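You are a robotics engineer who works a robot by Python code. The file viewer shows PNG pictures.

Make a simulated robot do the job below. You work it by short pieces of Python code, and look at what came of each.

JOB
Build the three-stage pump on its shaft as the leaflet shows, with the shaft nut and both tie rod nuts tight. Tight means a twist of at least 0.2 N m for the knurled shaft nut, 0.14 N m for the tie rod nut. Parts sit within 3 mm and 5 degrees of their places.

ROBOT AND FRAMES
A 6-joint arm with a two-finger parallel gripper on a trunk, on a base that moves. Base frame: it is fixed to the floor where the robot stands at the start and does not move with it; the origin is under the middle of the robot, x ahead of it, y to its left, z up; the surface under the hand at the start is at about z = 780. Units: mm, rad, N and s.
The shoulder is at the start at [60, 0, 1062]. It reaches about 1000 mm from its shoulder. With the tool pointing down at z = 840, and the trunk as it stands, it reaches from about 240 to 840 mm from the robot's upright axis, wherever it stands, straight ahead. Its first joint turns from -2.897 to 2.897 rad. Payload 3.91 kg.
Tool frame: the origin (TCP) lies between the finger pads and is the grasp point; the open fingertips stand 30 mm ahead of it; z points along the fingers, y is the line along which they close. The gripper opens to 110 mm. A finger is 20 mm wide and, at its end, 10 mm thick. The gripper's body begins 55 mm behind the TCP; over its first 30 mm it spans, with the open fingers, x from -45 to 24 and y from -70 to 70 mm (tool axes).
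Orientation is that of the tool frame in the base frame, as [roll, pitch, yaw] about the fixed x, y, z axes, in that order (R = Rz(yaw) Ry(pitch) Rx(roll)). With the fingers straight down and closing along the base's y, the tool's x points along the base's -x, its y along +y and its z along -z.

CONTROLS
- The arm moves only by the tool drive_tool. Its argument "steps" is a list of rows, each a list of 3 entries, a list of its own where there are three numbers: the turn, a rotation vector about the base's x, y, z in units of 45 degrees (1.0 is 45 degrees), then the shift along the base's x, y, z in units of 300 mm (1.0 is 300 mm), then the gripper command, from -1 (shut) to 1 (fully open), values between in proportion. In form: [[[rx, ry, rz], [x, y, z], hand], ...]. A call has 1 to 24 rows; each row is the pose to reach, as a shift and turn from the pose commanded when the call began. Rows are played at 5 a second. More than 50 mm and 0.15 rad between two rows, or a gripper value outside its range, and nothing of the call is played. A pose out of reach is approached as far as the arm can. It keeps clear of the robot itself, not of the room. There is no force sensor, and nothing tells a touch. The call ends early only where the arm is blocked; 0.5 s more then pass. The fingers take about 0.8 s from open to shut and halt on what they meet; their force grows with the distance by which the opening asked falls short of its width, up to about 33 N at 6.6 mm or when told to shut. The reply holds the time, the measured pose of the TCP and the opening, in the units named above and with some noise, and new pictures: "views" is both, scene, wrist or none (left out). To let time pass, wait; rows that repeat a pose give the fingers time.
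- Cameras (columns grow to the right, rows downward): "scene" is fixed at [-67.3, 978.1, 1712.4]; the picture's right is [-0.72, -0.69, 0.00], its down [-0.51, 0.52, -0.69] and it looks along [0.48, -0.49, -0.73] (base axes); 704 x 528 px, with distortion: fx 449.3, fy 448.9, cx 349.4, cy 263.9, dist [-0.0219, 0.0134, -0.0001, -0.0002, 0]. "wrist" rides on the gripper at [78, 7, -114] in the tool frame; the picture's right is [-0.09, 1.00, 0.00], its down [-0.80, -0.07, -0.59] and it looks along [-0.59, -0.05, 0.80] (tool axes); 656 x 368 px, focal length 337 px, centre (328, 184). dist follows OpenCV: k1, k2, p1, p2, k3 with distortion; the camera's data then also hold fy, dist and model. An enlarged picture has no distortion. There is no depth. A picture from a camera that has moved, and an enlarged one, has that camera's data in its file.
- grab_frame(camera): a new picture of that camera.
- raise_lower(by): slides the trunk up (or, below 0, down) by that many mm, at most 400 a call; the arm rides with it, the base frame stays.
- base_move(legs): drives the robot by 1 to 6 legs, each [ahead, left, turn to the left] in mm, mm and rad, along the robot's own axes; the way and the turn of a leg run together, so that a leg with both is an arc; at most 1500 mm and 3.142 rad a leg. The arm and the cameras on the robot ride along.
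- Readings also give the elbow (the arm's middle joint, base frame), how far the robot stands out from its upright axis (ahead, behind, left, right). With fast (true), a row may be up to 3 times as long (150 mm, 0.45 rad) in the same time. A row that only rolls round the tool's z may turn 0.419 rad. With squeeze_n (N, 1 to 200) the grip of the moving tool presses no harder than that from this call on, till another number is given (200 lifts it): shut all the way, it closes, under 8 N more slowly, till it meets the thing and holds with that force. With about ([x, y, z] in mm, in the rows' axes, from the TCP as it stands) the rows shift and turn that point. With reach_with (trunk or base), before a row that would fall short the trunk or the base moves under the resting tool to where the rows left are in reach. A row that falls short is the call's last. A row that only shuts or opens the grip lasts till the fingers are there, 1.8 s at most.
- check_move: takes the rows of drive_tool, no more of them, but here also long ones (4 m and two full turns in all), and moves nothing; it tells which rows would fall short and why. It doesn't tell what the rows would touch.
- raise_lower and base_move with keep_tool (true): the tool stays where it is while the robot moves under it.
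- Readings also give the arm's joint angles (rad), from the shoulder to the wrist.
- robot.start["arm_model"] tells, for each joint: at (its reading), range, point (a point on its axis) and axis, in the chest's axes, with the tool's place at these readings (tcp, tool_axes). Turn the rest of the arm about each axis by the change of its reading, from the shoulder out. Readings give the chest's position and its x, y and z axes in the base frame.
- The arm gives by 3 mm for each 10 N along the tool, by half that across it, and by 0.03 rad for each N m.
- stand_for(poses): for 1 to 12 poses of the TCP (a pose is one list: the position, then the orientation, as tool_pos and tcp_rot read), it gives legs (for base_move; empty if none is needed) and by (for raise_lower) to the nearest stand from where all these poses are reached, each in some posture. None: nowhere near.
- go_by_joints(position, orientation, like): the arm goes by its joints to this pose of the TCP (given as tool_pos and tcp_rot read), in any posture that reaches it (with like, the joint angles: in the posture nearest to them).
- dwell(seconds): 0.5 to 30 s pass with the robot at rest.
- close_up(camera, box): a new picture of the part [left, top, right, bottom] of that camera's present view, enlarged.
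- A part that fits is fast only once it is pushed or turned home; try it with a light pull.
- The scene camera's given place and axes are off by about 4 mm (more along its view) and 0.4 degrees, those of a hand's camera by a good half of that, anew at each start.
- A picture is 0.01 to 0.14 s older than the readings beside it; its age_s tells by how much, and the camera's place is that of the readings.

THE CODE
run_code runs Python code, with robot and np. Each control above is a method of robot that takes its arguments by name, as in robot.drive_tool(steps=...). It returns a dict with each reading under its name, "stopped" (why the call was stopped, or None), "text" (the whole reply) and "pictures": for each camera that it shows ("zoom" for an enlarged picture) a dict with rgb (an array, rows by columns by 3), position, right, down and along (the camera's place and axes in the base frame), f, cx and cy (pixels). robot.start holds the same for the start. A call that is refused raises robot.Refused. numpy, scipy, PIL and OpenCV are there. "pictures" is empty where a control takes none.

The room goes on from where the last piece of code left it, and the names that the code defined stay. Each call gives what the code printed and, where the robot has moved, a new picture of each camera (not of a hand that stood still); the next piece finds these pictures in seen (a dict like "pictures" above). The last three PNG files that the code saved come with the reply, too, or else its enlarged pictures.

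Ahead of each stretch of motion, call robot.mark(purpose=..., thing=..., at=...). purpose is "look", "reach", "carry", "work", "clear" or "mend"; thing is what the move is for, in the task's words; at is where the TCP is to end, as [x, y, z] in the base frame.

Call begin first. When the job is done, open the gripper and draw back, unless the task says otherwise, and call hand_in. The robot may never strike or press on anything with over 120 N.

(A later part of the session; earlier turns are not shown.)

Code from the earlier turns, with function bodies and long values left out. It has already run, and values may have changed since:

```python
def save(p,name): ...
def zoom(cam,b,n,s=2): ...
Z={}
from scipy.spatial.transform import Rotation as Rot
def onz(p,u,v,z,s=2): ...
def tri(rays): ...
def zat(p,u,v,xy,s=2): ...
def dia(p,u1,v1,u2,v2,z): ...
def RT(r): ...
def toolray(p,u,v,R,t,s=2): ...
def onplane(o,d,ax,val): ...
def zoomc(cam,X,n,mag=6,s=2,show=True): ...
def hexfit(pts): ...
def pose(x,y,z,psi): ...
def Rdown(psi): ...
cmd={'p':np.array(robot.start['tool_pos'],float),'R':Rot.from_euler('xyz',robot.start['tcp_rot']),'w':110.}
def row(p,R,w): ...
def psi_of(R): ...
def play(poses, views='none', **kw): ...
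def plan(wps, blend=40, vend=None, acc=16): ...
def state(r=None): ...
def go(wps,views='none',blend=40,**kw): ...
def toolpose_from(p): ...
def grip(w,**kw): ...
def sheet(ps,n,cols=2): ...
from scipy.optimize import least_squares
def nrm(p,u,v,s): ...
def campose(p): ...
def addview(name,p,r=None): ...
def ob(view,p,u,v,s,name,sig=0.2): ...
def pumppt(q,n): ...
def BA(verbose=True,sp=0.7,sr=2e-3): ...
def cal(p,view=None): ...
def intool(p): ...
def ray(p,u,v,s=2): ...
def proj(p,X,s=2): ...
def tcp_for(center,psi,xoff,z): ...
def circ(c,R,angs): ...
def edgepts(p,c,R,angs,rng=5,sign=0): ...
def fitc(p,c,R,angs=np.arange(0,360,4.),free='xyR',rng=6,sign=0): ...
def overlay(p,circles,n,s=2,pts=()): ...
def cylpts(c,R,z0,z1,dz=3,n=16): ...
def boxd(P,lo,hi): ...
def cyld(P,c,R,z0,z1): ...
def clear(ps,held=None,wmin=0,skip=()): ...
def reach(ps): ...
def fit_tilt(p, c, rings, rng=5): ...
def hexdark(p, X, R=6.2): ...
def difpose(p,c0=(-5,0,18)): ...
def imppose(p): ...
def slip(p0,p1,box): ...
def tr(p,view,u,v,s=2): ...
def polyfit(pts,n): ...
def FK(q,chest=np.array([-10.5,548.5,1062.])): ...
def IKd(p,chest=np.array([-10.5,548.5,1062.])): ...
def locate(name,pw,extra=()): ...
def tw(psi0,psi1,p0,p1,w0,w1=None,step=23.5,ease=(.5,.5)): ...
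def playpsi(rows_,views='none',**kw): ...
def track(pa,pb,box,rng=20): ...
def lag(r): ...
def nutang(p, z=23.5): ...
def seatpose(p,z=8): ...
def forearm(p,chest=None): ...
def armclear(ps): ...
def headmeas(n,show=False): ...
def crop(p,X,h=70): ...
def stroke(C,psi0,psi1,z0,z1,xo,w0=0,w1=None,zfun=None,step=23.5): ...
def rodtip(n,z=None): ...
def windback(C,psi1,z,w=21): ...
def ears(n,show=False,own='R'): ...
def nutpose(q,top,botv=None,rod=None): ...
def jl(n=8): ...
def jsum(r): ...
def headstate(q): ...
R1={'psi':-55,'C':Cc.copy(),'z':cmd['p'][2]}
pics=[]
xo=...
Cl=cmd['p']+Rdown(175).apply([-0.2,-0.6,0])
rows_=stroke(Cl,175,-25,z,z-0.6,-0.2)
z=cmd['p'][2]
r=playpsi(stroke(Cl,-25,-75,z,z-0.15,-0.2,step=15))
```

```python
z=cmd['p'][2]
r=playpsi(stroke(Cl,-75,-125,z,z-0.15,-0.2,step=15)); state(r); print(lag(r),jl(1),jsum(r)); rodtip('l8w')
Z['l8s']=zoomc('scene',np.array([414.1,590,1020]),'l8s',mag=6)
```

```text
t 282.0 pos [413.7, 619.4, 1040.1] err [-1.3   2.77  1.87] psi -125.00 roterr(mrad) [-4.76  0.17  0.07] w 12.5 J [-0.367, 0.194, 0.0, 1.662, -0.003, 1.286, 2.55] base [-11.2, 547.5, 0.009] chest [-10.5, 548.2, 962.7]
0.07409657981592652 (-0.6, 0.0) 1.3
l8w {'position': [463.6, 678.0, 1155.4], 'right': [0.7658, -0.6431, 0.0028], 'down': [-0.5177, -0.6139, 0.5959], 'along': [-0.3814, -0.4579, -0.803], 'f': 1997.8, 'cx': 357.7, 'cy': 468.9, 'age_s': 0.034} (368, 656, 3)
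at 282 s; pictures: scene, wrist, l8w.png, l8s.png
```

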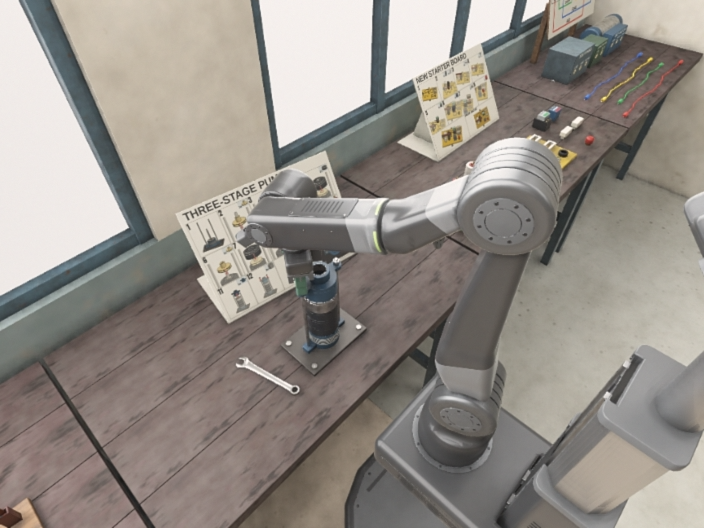

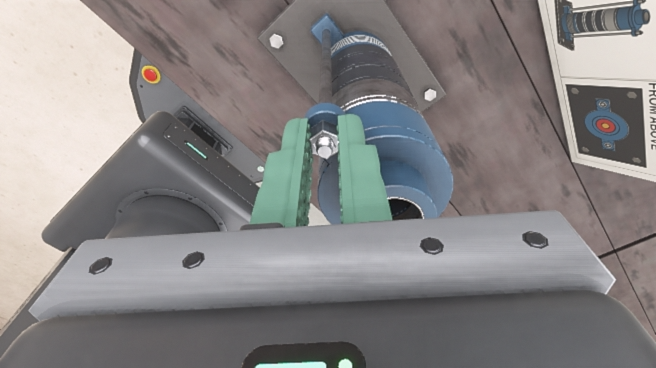

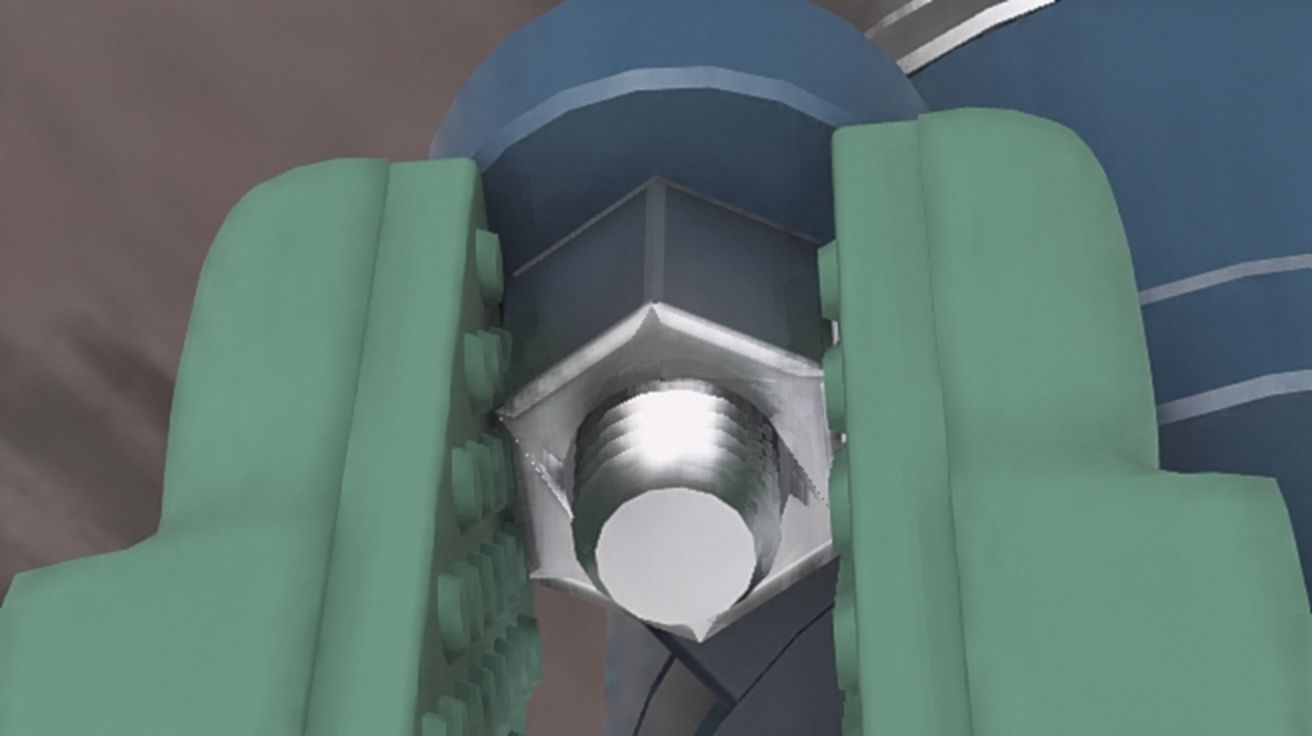

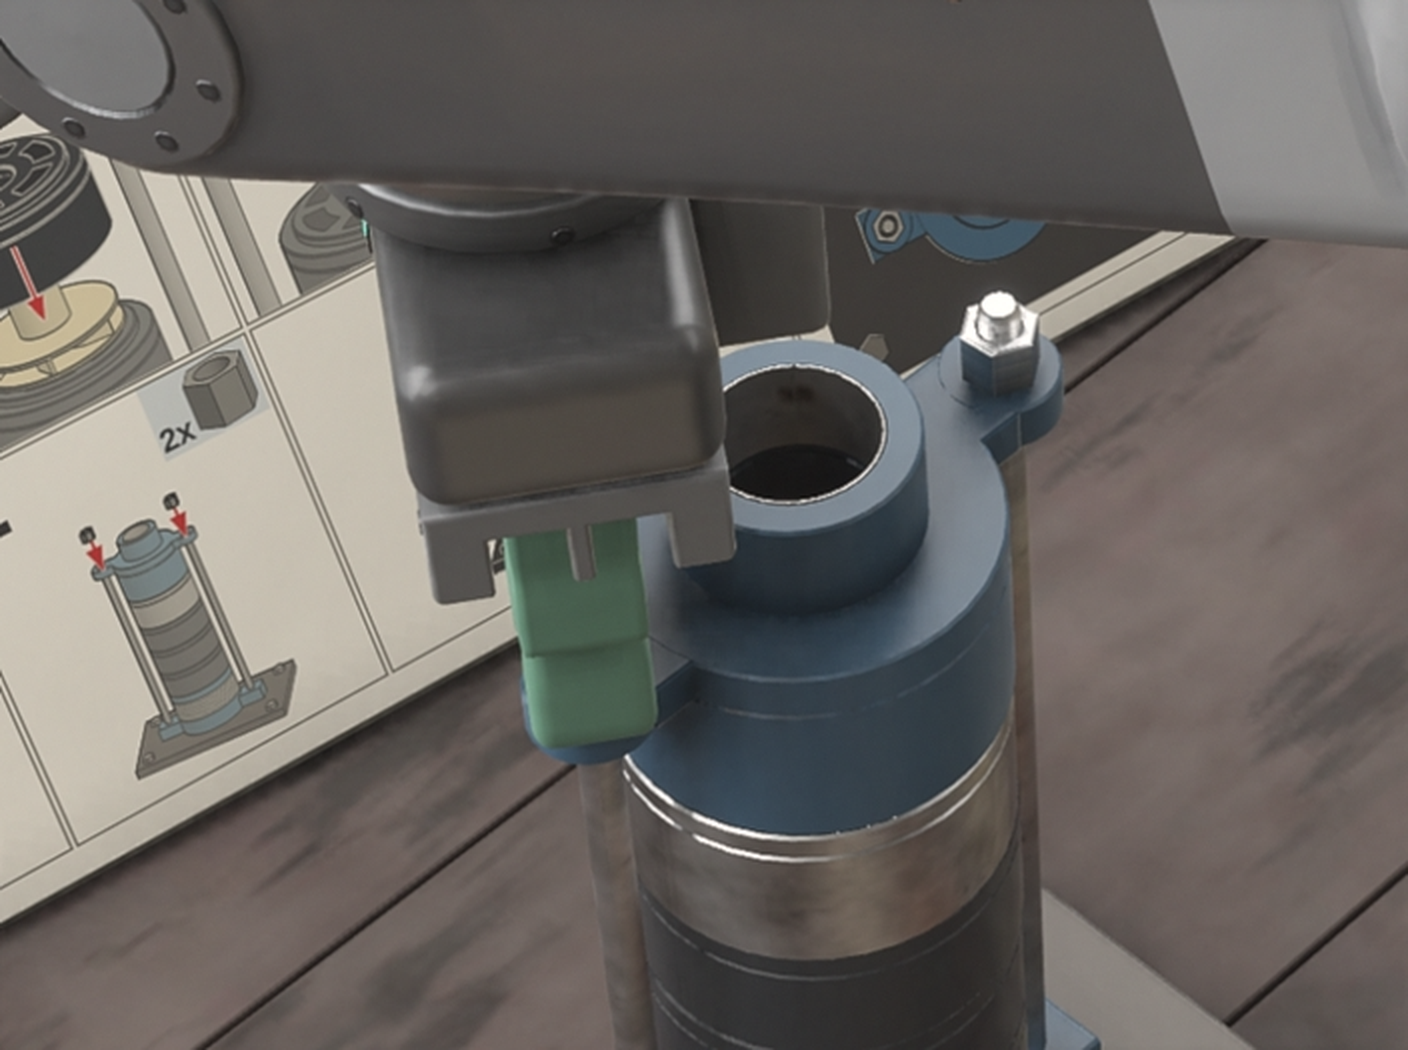

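```python
z=cmd['p'][2]
r=playpsi(stroke(Cl,-125,-147,z,z-0.05,-0.2,step=10)); state(r); print(lag(r),jl(1),jsum(r)); rodtip('l9w')
```

```text
t 283.1 pos [413.5, 617.9, 1040.4] err [-1.55  1.32  2.22] psi -146.88 roterr(mrad) [-2.43  0.81  2.04] w 13.3 J [-0.365, 0.195, 0.0, 1.662, -0.002, 1.286, 2.929] base [-11.2, 547.5, 0.009] chest [-10.5, 548.3, 962.7]
2.0429383835146617 (0.5, 0.0) -1.6
l9w {'position': [484.2, 654.7, 1153.4], 'right': [0.4701, -0.8826, 0.0004], 'down': [-0.7093, -0.3776, 0.5952], 'along': [-0.5252, -0.2801, -0.8037], 'f': 1997.8, 'cx': 357.7, 'cy': 468.9, 'age_s': 0.037} (368, 656, 3)
at 283 s; pictures: scene, wrist, l9w.png
```

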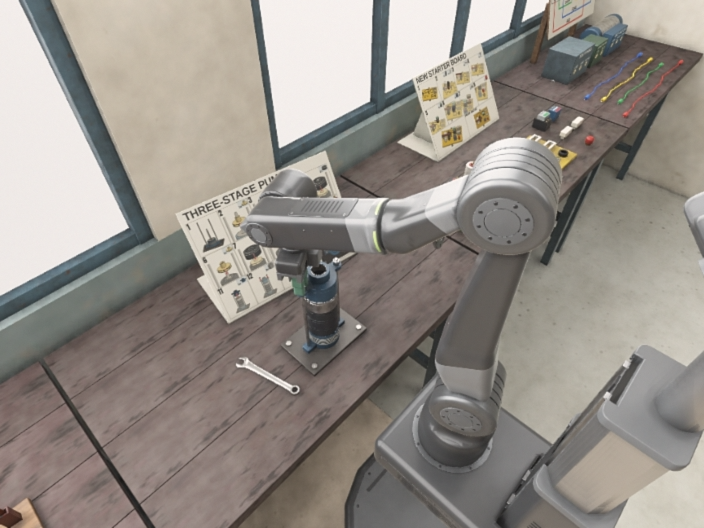

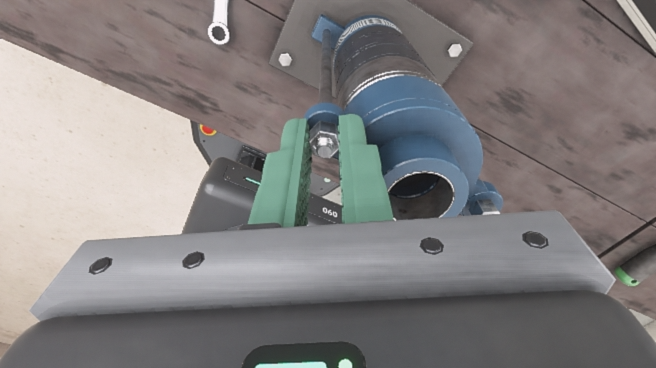

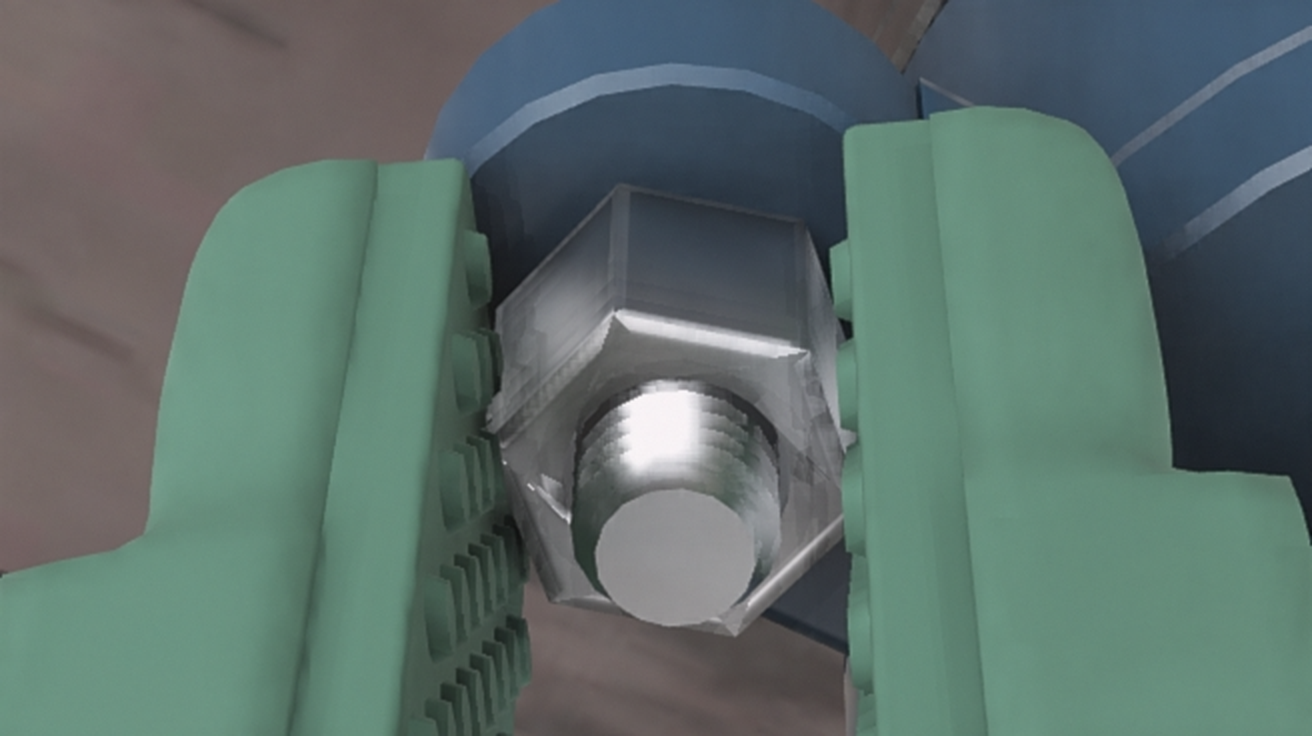

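```python
def snaps(boxes): return [robot.close_up(camera='wrist',box=b)['pictures']['zoom'] for b in boxes]
BX=[[165,0,275,62],[255,25,365,87],[410,15,520,77],[380,140,490,202],[500,90,610,152],[268,105,378,167],[440,160,550,222],[0,0,110,62]]
SA=snaps(BX)
robot.mark(purpose='clear',thing='second tie rod nut',at=[414,617,1085])
r=grip(21); print(lag(r),jl(1),jsum(r))
SB=snaps(BX)
sheet(SA,'sa'); sheet(SB,'sb')
Z['l10s']=zoomc('scene',np.array([414.1,590,1020]),'l10s',mag=6)
```

```text
grip 21.1 t 283.9
0.040939481106677826 (-1.3, 0.0) -0.6
at 284 s; pictures: scene, wrist, sa.png, sb.png, l10s.png
```

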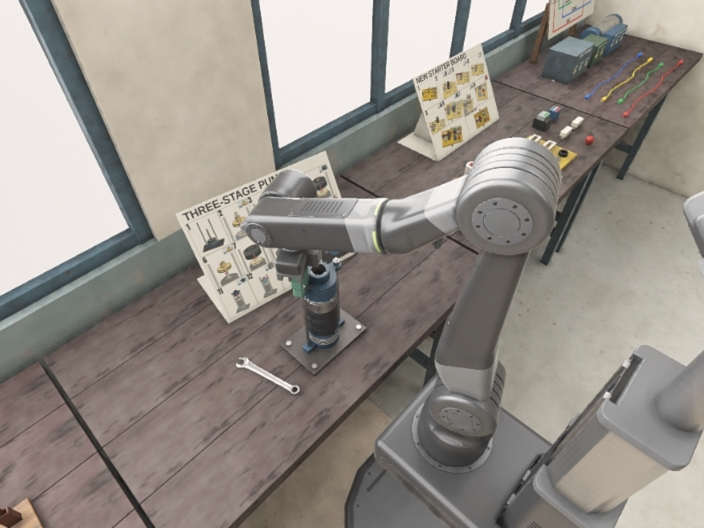

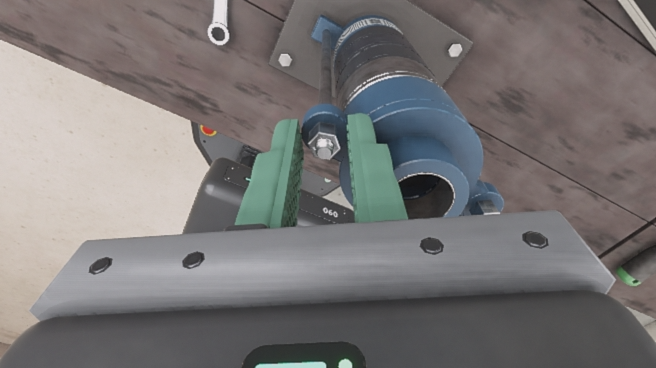

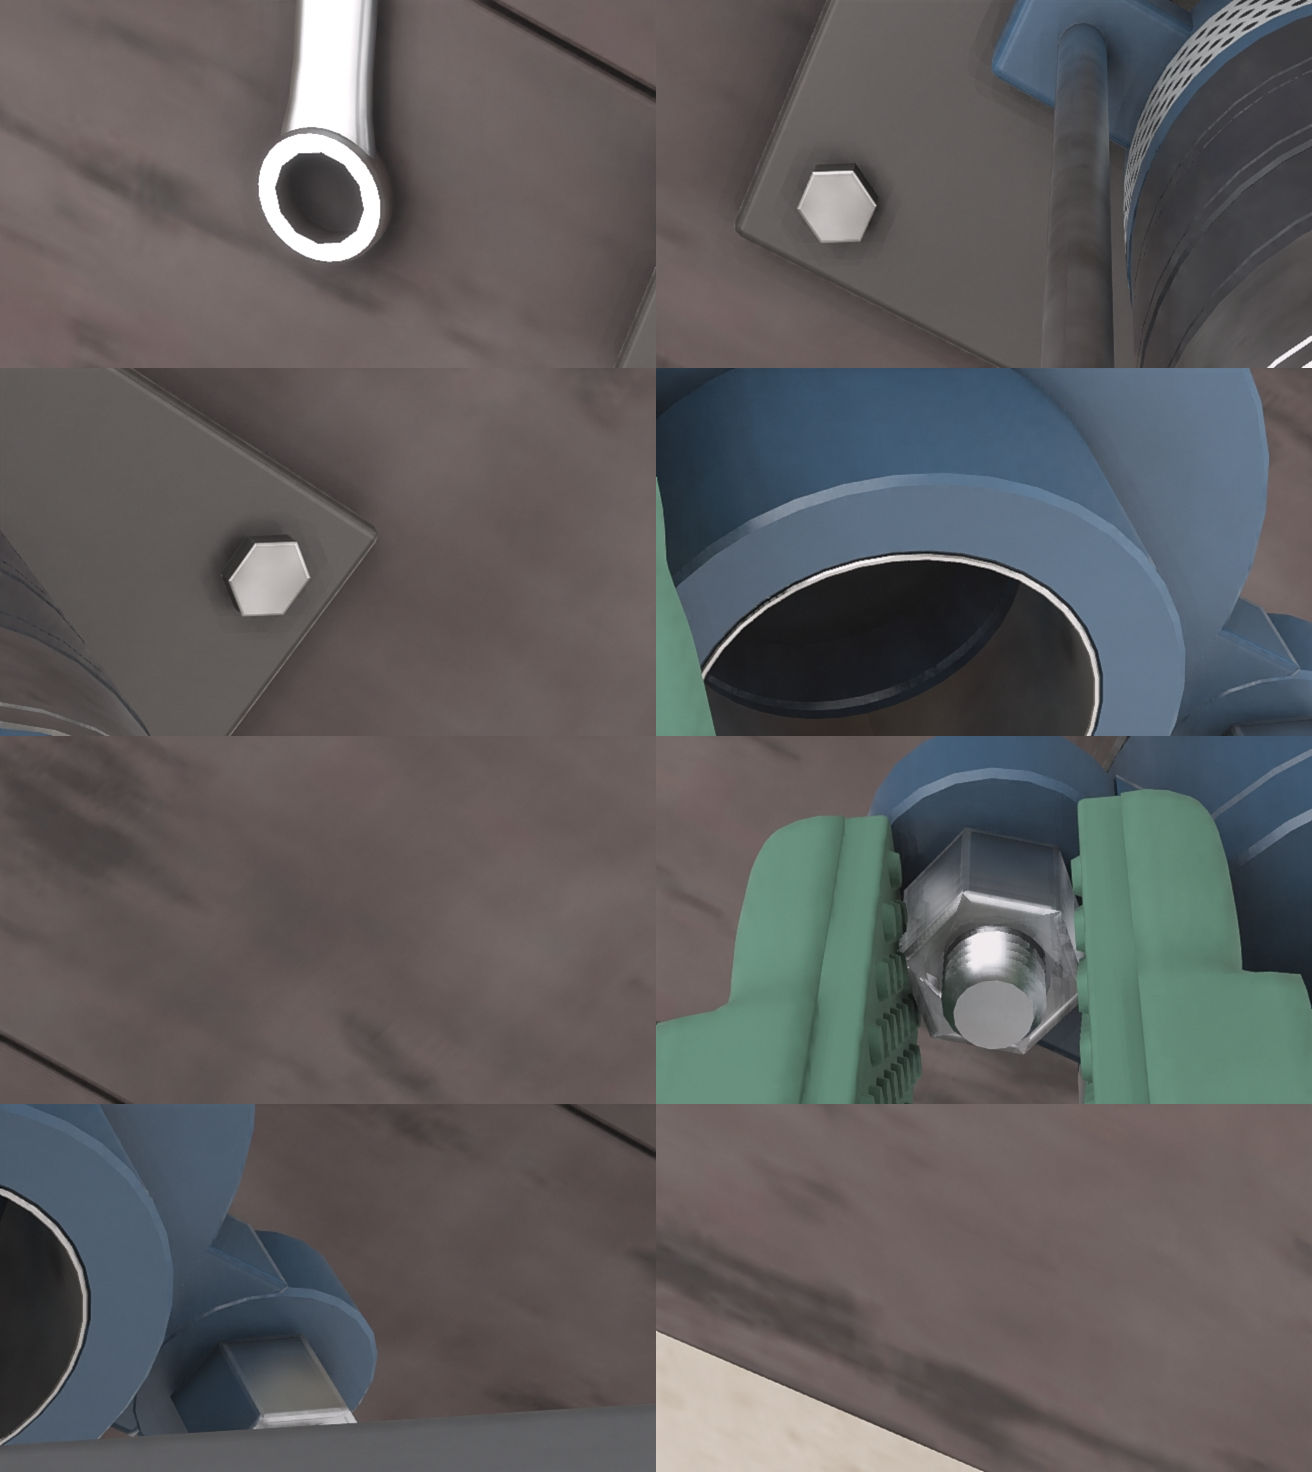

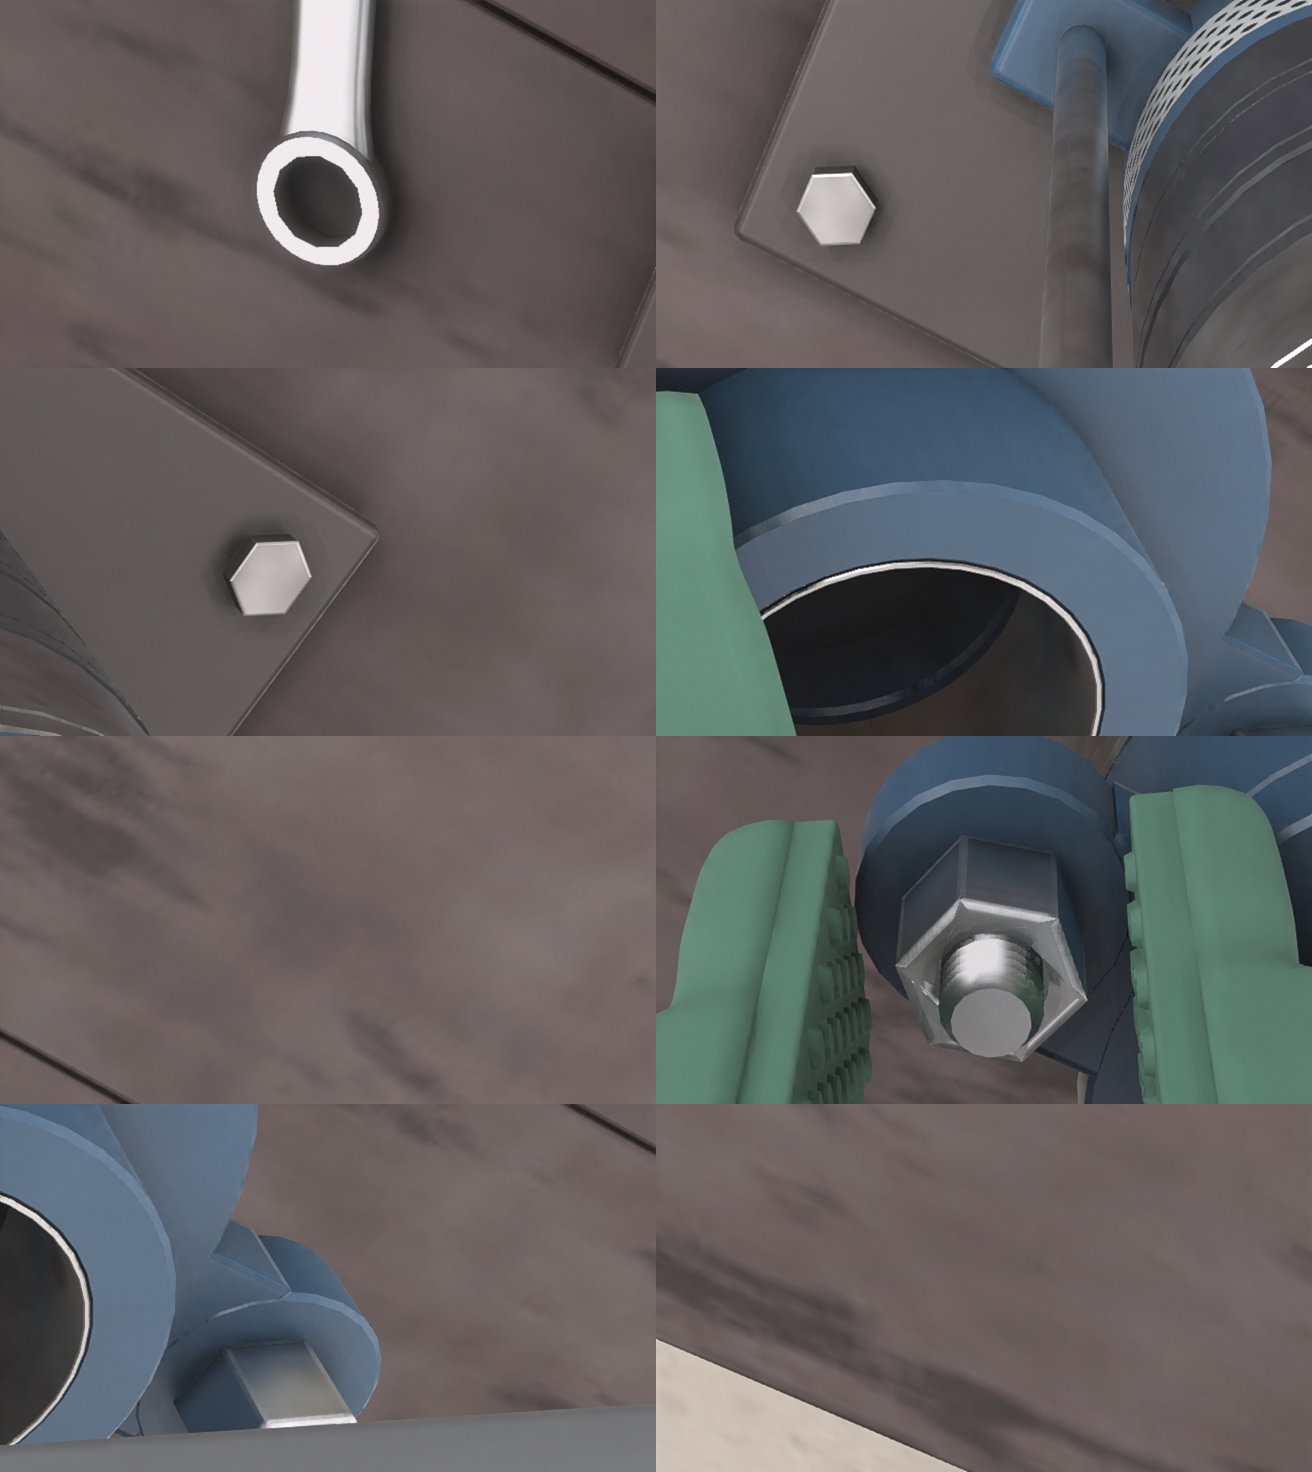

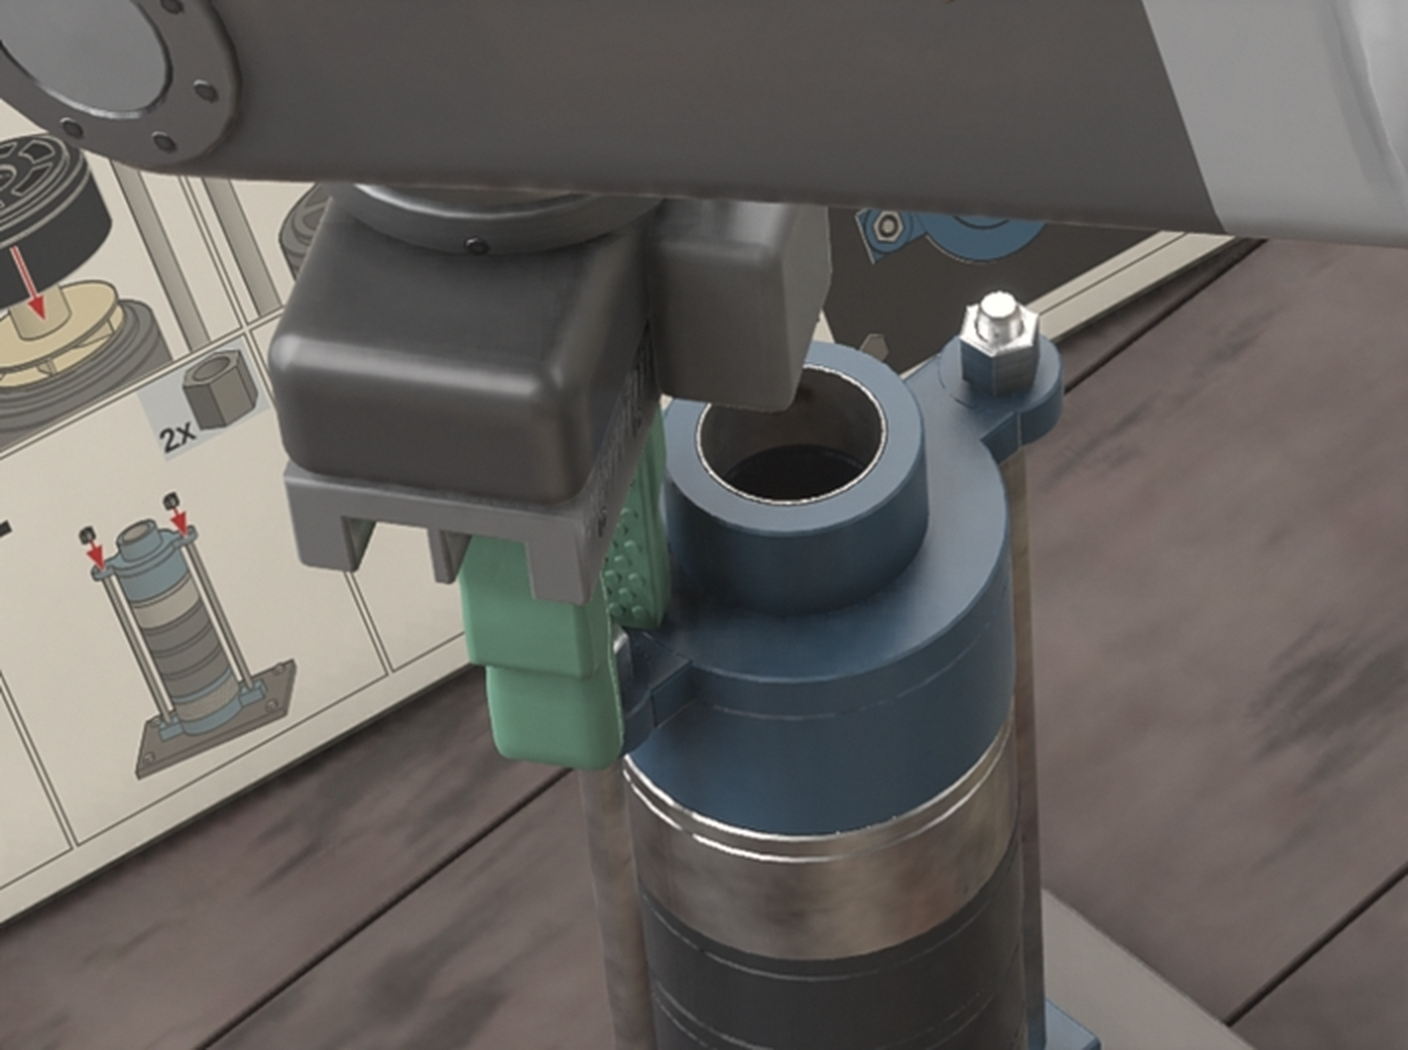

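```python
def delta(SA,SB,feats):
    # feats: (pic index, box in 1x px, world z)
    R0,t0=toolpose_from(SA[0]); X=[];UV=[]
    for k,(x0,y0,x1,y1),zw in feats:
        dd,cc=track(SA[k],SB[k],[2*x0,2*y0,2*x1,2*y1],rng=12); u,v=(x0+x1)/2,(y0+y1)/2
        P=onz(cal(SA[k]),u,v,zw,1); X.append(R0.inv().apply(P-t0)); UV.append((k,dd/2)); print(k,dd/2,cc,end='; ')
    X=np.array(X)
    def f(y):
        Xn=Rot.from_rotvec(y[:3]*1e-3).inv().apply(X-y[3:]); o=[]
        for a,b,(k,dd) in zip(X,Xn,UV): tp=intool(SA[k]); o+=list(proj(tp,b,1)[0]-proj(tp,a,1)[0]-dd)
        return np.array(o)
    s=least_squares(f,np.zeros(6),loss='soft_l1',f_scale=.3); print('\nrot mrad',s.x[:3],'shift',s.x[3:],'res',np.abs(s.fun).mean())
delta(SA,SB,[(0,(245,120,400,275),783),(1,(130,150,235,255),793),(2,(215,155,325,260),793),(3,(250,170,460,330),1030),(4,(20,20,200,160),778.5),(5,(285,235,390,320),1024.3),(6,(200,100,380,260),1007.6),(7,(20,110,330,350),778.5)])
```

```text
0 [-1.59  3.56] 0.99; 1 [-0.63  2.52] 0.99; 2 [ 1.67 -0.76] 1.0; 3 [1.7  7.48] 0.99; 4 [ 3.86 -1.03] 0.99; 5 [-2.63  8.32] 0.81; 6 [3.53 5.2 ] 0.98; 7 [-0.93  6.98] 1.0; 
rot mrad [ 0.28 -0.46  3.  ] shift [0.14 0.19 0.93] res 0.07968615078969954
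at 284 s; pictures: none, as the robot has not moved
```

```python
t=intool(SB[5]); h=hexfit([onz(t,u,v,21.5,1) for u,v in [(239,229),(303,163),(401,184),(431,262),(368,325),(275,308)]]); print(h)
L2={'C':Cl.copy(),'z':cmd['p'][2],'psi':-147,'ang':h[2]}
p0=cmd['p'].copy(); tg=np.array([R1['C'][0],R1['C'][1]+0.3,1039.6]); print(p0,tg)
wps=[dict(p=p0+[0,0,40],psi=-137,b=16),dict(p=tg+[0,0,40],psi=-65,b=16),dict(p=tg+[0,0,20],psi=-55,b=0),dict(p=tg,v=10)]
ps=plan(wps); print(len(ps)); clear(ps,skip=('shaft',))
robot.mark(purpose='reach',thing='first tie rod nut',at=[414.4,517.5,1040.5])
r=go(wps); cmd['psi']=-55
rodtip('r14w'); print(lag(r),jl(1),jsum(r))
Z['r14s']=zoomc('scene',np.array([414.1,590,1020]),'r14s',mag=6)
```

```text
(array([-0.67, -0.15]), np.float64(7.49), np.float64(46.3), np.float64(0.21))
[ 415.05  616.58 1038.18] [ 415.34  516.3  1039.6 ]
16
{('rodL', 'finger'): (6.5, [415.0, 618.0, 1055.0]), ('rodR', 'finger'): (6.1, [415.0, 518.0, 1042.0]), ('head', 'finger'): (4.4, [415.0, 518.0, 1042.0])}
16 rows
t 287.5 pos [414.6, 517.2, 1041.1] err [-0.74  0.9   1.5 ] psi -55.15 roterr(mrad) [ 2.23  2.05 -2.66] w 21.1 J [-0.091, 0.183, 0.0, 1.67, 0.002, 1.292, 1.052] base [-11.2, 547.5, 0.009] chest [-10.1, 548.1, 962.7]
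r14w {'position': [376.2, 584.1, 1156.0], 'right': [0.8665, 0.4992, -0.0023], 'down': [0.4037, -0.6981, 0.5913], 'along': [0.2935, -0.5132, -0.8065], 'f': 1997.8, 'cx': 357.7, 'cy': 468.9, 'age_s': 0.052} (368, 656, 3)
-2.660951940319367 (-1.2, 0.0) 1.1
at 287 s; pictures: scene, wrist, r14w.png, r14s.png
```

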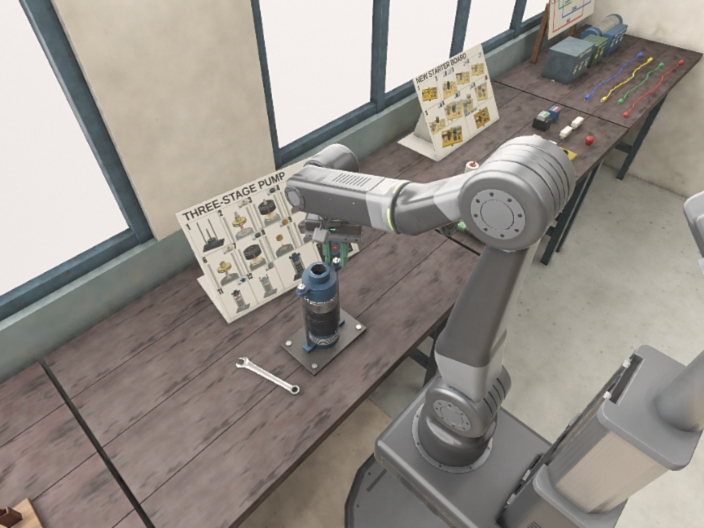

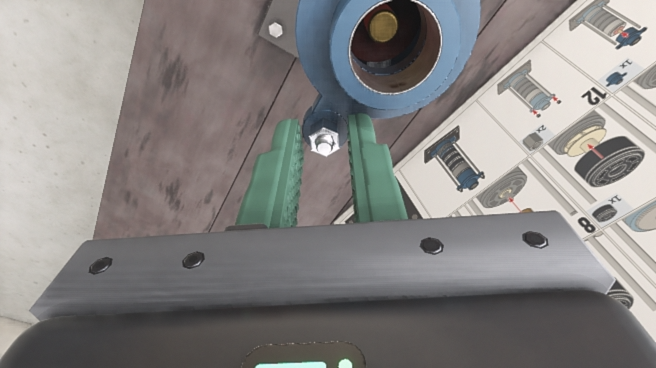

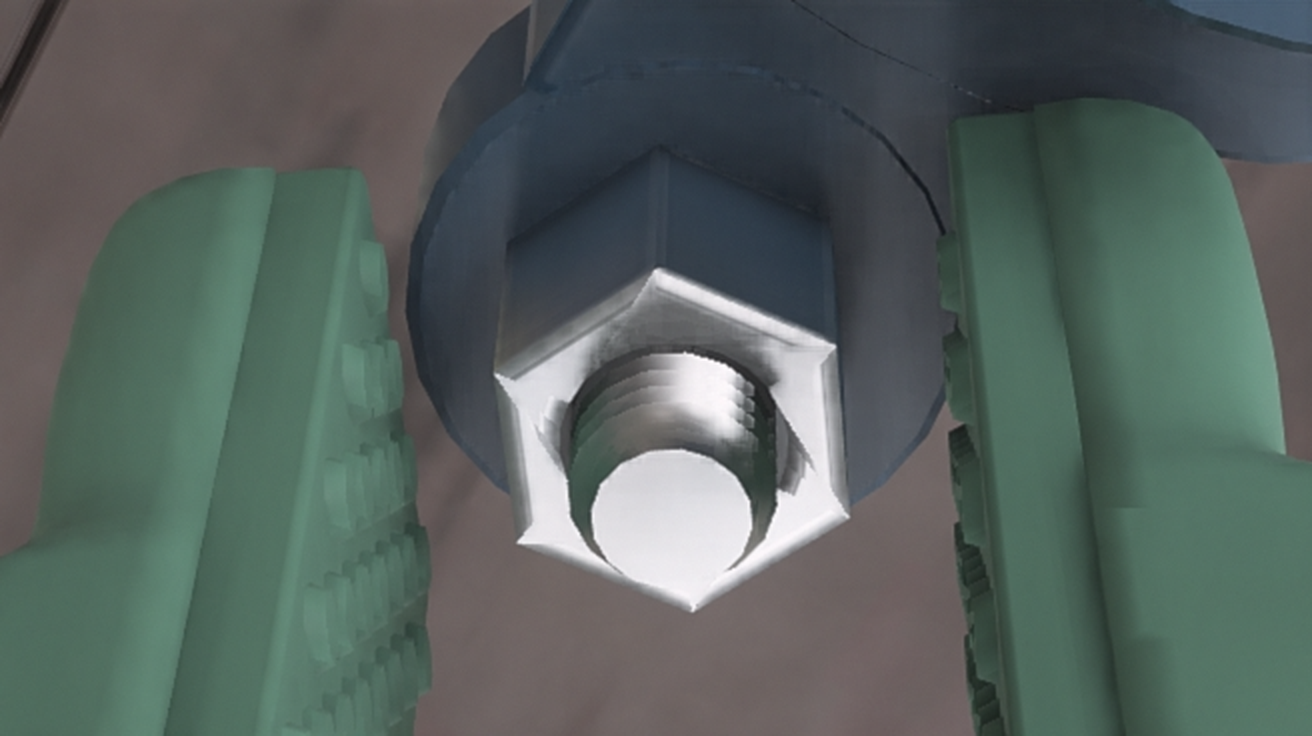

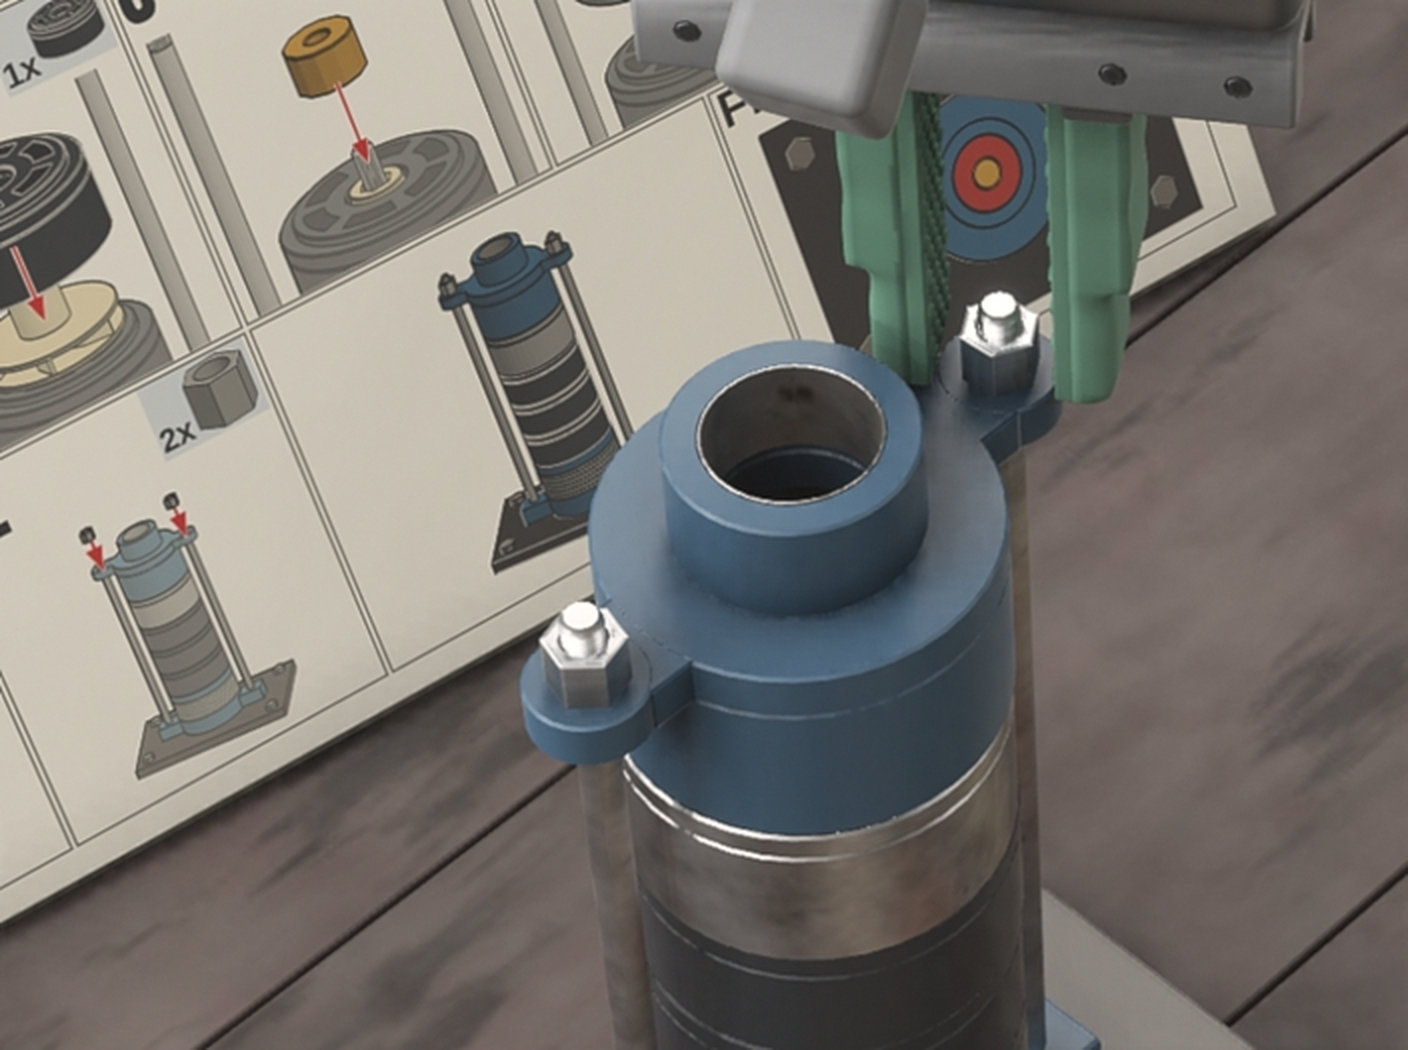

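```python
c=nutpose(Z['r14w'],[(494,372),(657,268),(837,347),(850,518),(693,612),(516,545)])
xo=float(np.clip(c[0],-1.5,1.5))*0.8; Cc=cmd['p']+Rdown(-55).apply([xo,0,0]); z=cmd['p'][2]
robot.mark(purpose='work',thing='first tie rod nut',at=[414.4,517.5,1040.5])
r=playpsi([(cmd['p'].copy(),-55,0)]+stroke(Cc,-55,-100,z,z-0.15,xo,step=15)); state(r); print(lag(r),jl(1),jsum(r)); rodtip('r15w')
```

```text
nut top [ 1.25  0.09 21.74] ang 0.1 res 0.09
ear (array([ 1.25,  0.64, 33.93, 10.35]), 0.04, 20) below nut top 12.191871934169562
t 289.3 pos [414.3, 517.0, 1041.6] err [-0.29  0.87  2.15] psi -99.90 roterr(mrad) [1.26 1.4  1.74] w 12.1 J [-0.091, 0.182, 0.0, 1.674, 0.0, 1.286, 1.836] base [-11.2, 547.5, 0.009] chest [-10.2, 548.3, 962.7]
1.7373942195344423 (0.1, 0.0) -0.3
r15w {'position': [433.8, 591.8, 1154.7], 'right': [0.966, -0.2585, -0.0026], 'down': [-0.2062, -0.7771, 0.5947], 'along': [-0.1557, -0.574, -0.8039], 'f': 1997.8, 'cx': 357.7, 'cy': 468.9, 'age_s': 0.024} (368, 656, 3)
at 289 s; pictures: scene, wrist, r15w.png
```

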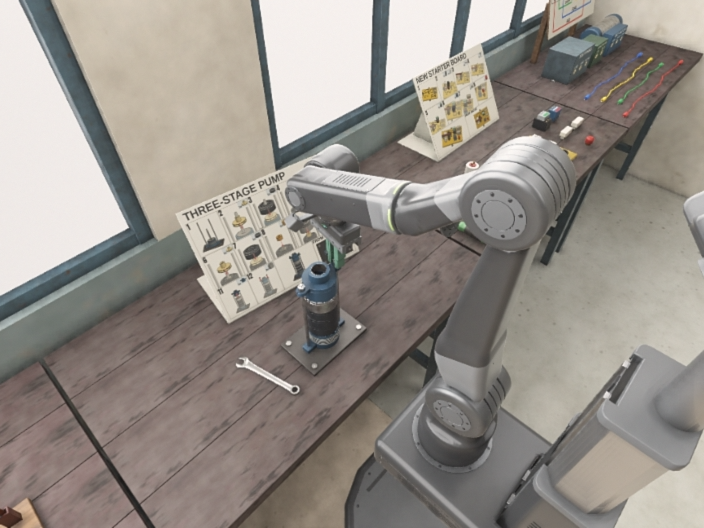

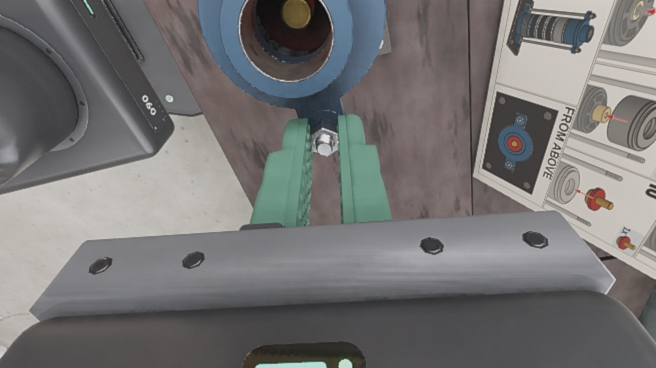

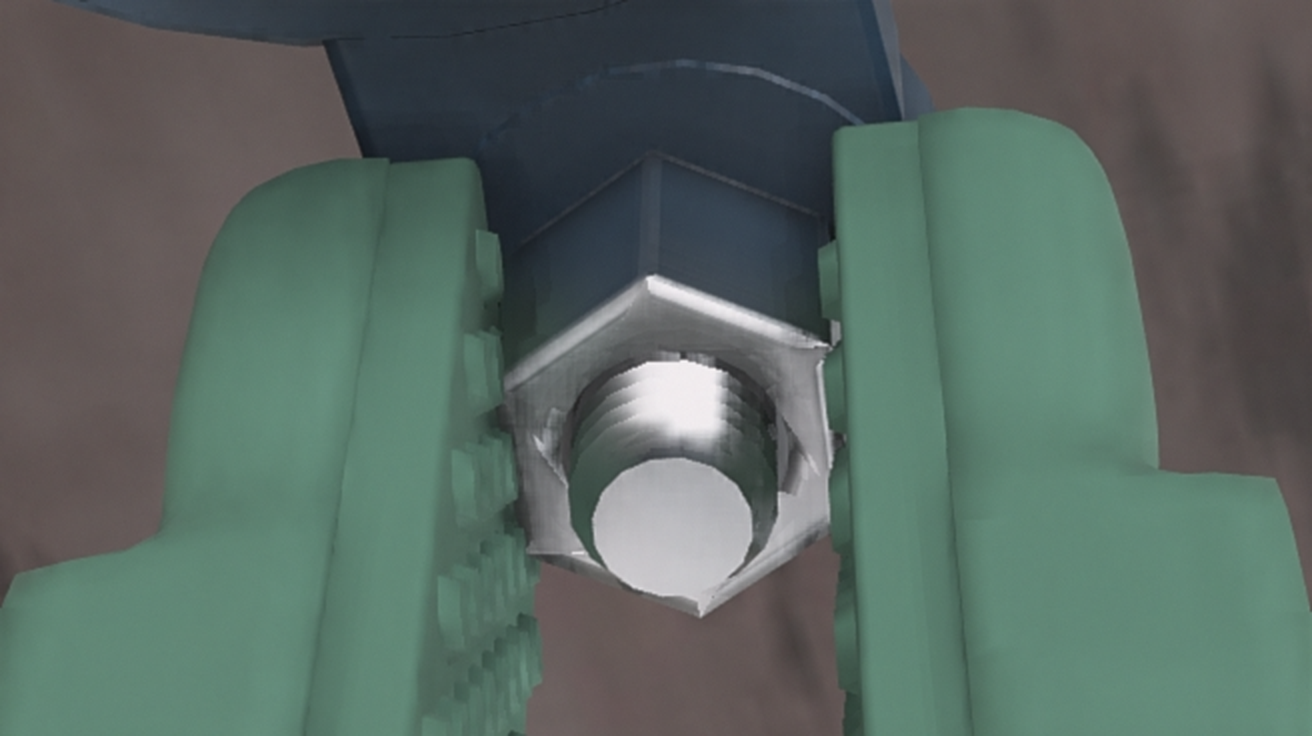

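```python
z=cmd['p'][2]
r=playpsi(stroke(Cc,-100,-118,z,z-0.04,xo,step=12)); state(r); print(lag(r),jl(1),jsum(r)); rodtip('r16w')
```

```text
t 290.1 pos [414.1, 517.1, 1041.5] err [-0.2   0.86  2.09] psi -117.43 roterr(mrad) [1.21 2.3  9.9 ] w 12.1 J [-0.093, 0.182, 0.0, 1.674, 0.002, 1.288, 2.143] base [-11.2, 547.5, 0.009] chest [-10.1, 548.2, 962.7]
9.895858220285737 (8.5, 0.0) -9.5
r16w {'position': [455.9, 582.1, 1154.6], 'right': [0.8434, -0.5373, -0.004], 'down': [-0.4293, -0.6783, 0.5963], 'along': [-0.3231, -0.5012, -0.8028], 'f': 1997.8, 'cx': 357.7, 'cy': 468.9, 'age_s': 0.044} (368, 656, 3)
at 290 s; pictures: scene, wrist, r16w.png
```

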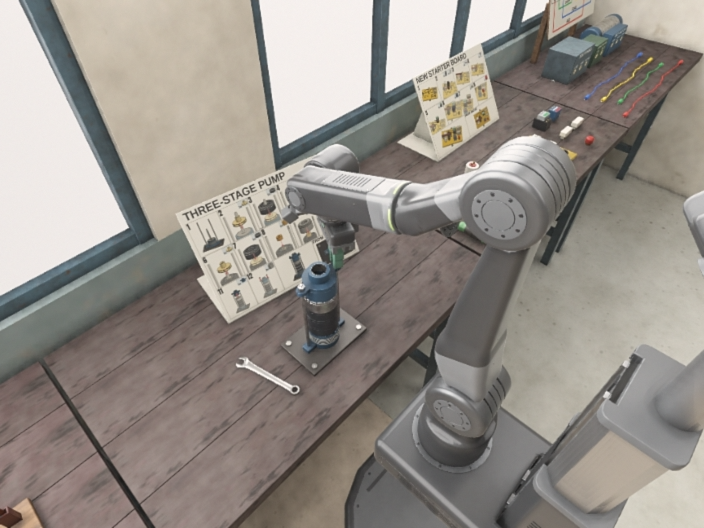

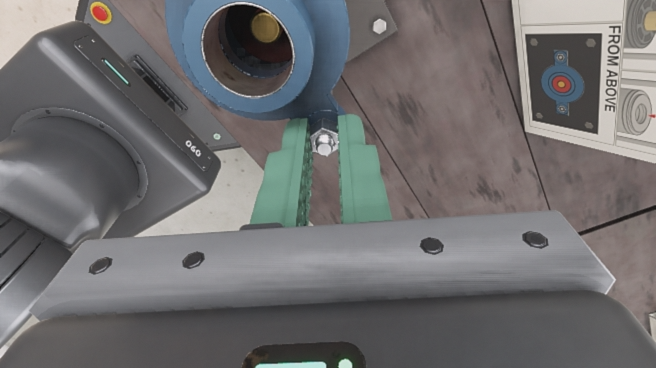

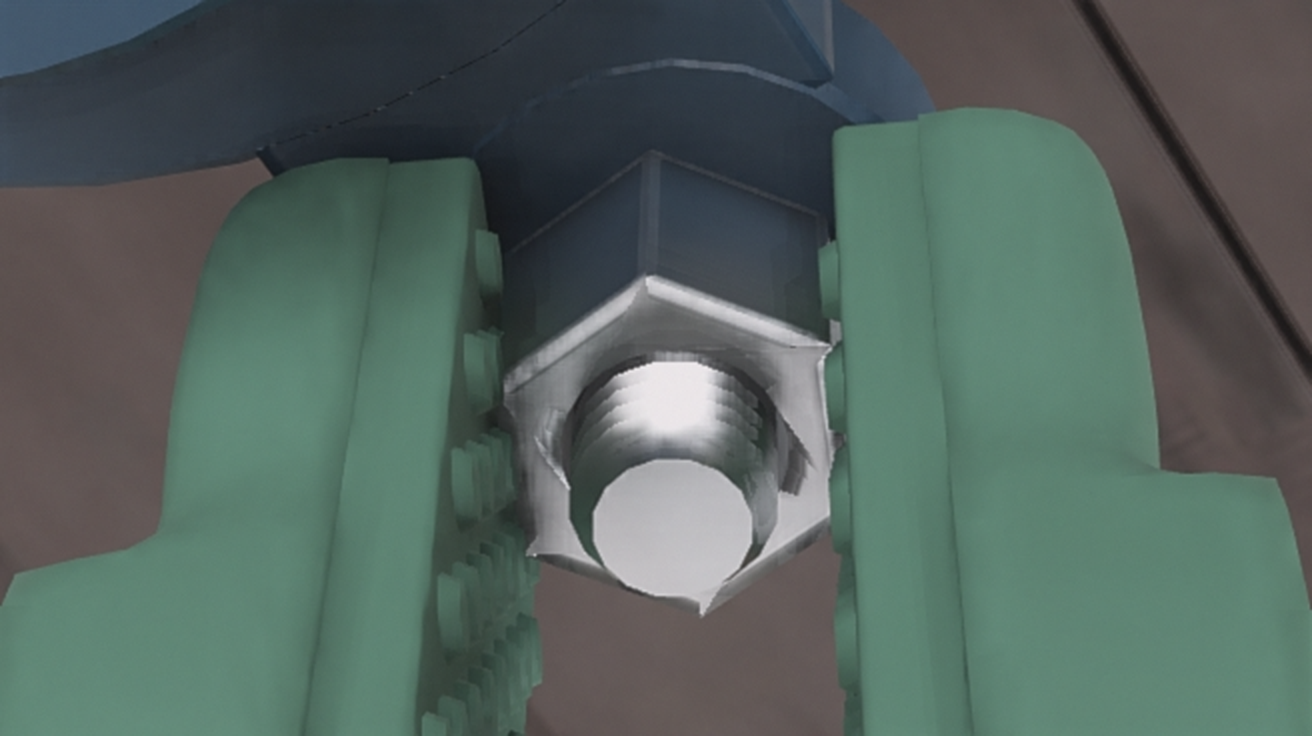

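```python
z=cmd['p'][2]
r=playpsi(stroke(Cc,-118,-130,z,z-0.03,xo,step=8)); state(r); print(lag(r),jl(1),jsum(r)); rodtip('r17w')
Z['r17f']=robot.grab_frame(camera='wrist')['pictures']['wrist']
```

```text
t 291.1 pos [414.0, 517.1, 1041.5] err [-0.12  0.75  2.12] psi -129.52 roterr(mrad) [1.27 6.22 8.33] w 12.1 J [-0.093, 0.183, 0.0, 1.672, 0.003, 1.292, 2.353] base [-11.3, 547.5, 0.009] chest [-10.3, 548.1, 962.7]
8.326957044906365 (7.9, 0.0) -8.9
r17w {'position': [469.1, 572.8, 1154.6], 'right': [0.7129, -0.7013, -0.0058], 'down': [-0.5603, -0.5744, 0.5968], 'along': [-0.4219, -0.4222, -0.8024], 'f': 1997.8, 'cx': 357.7, 'cy': 468.9, 'age_s': 0.047} (368, 656, 3)
at 291 s; pictures: scene, wrist, r17w.png
```

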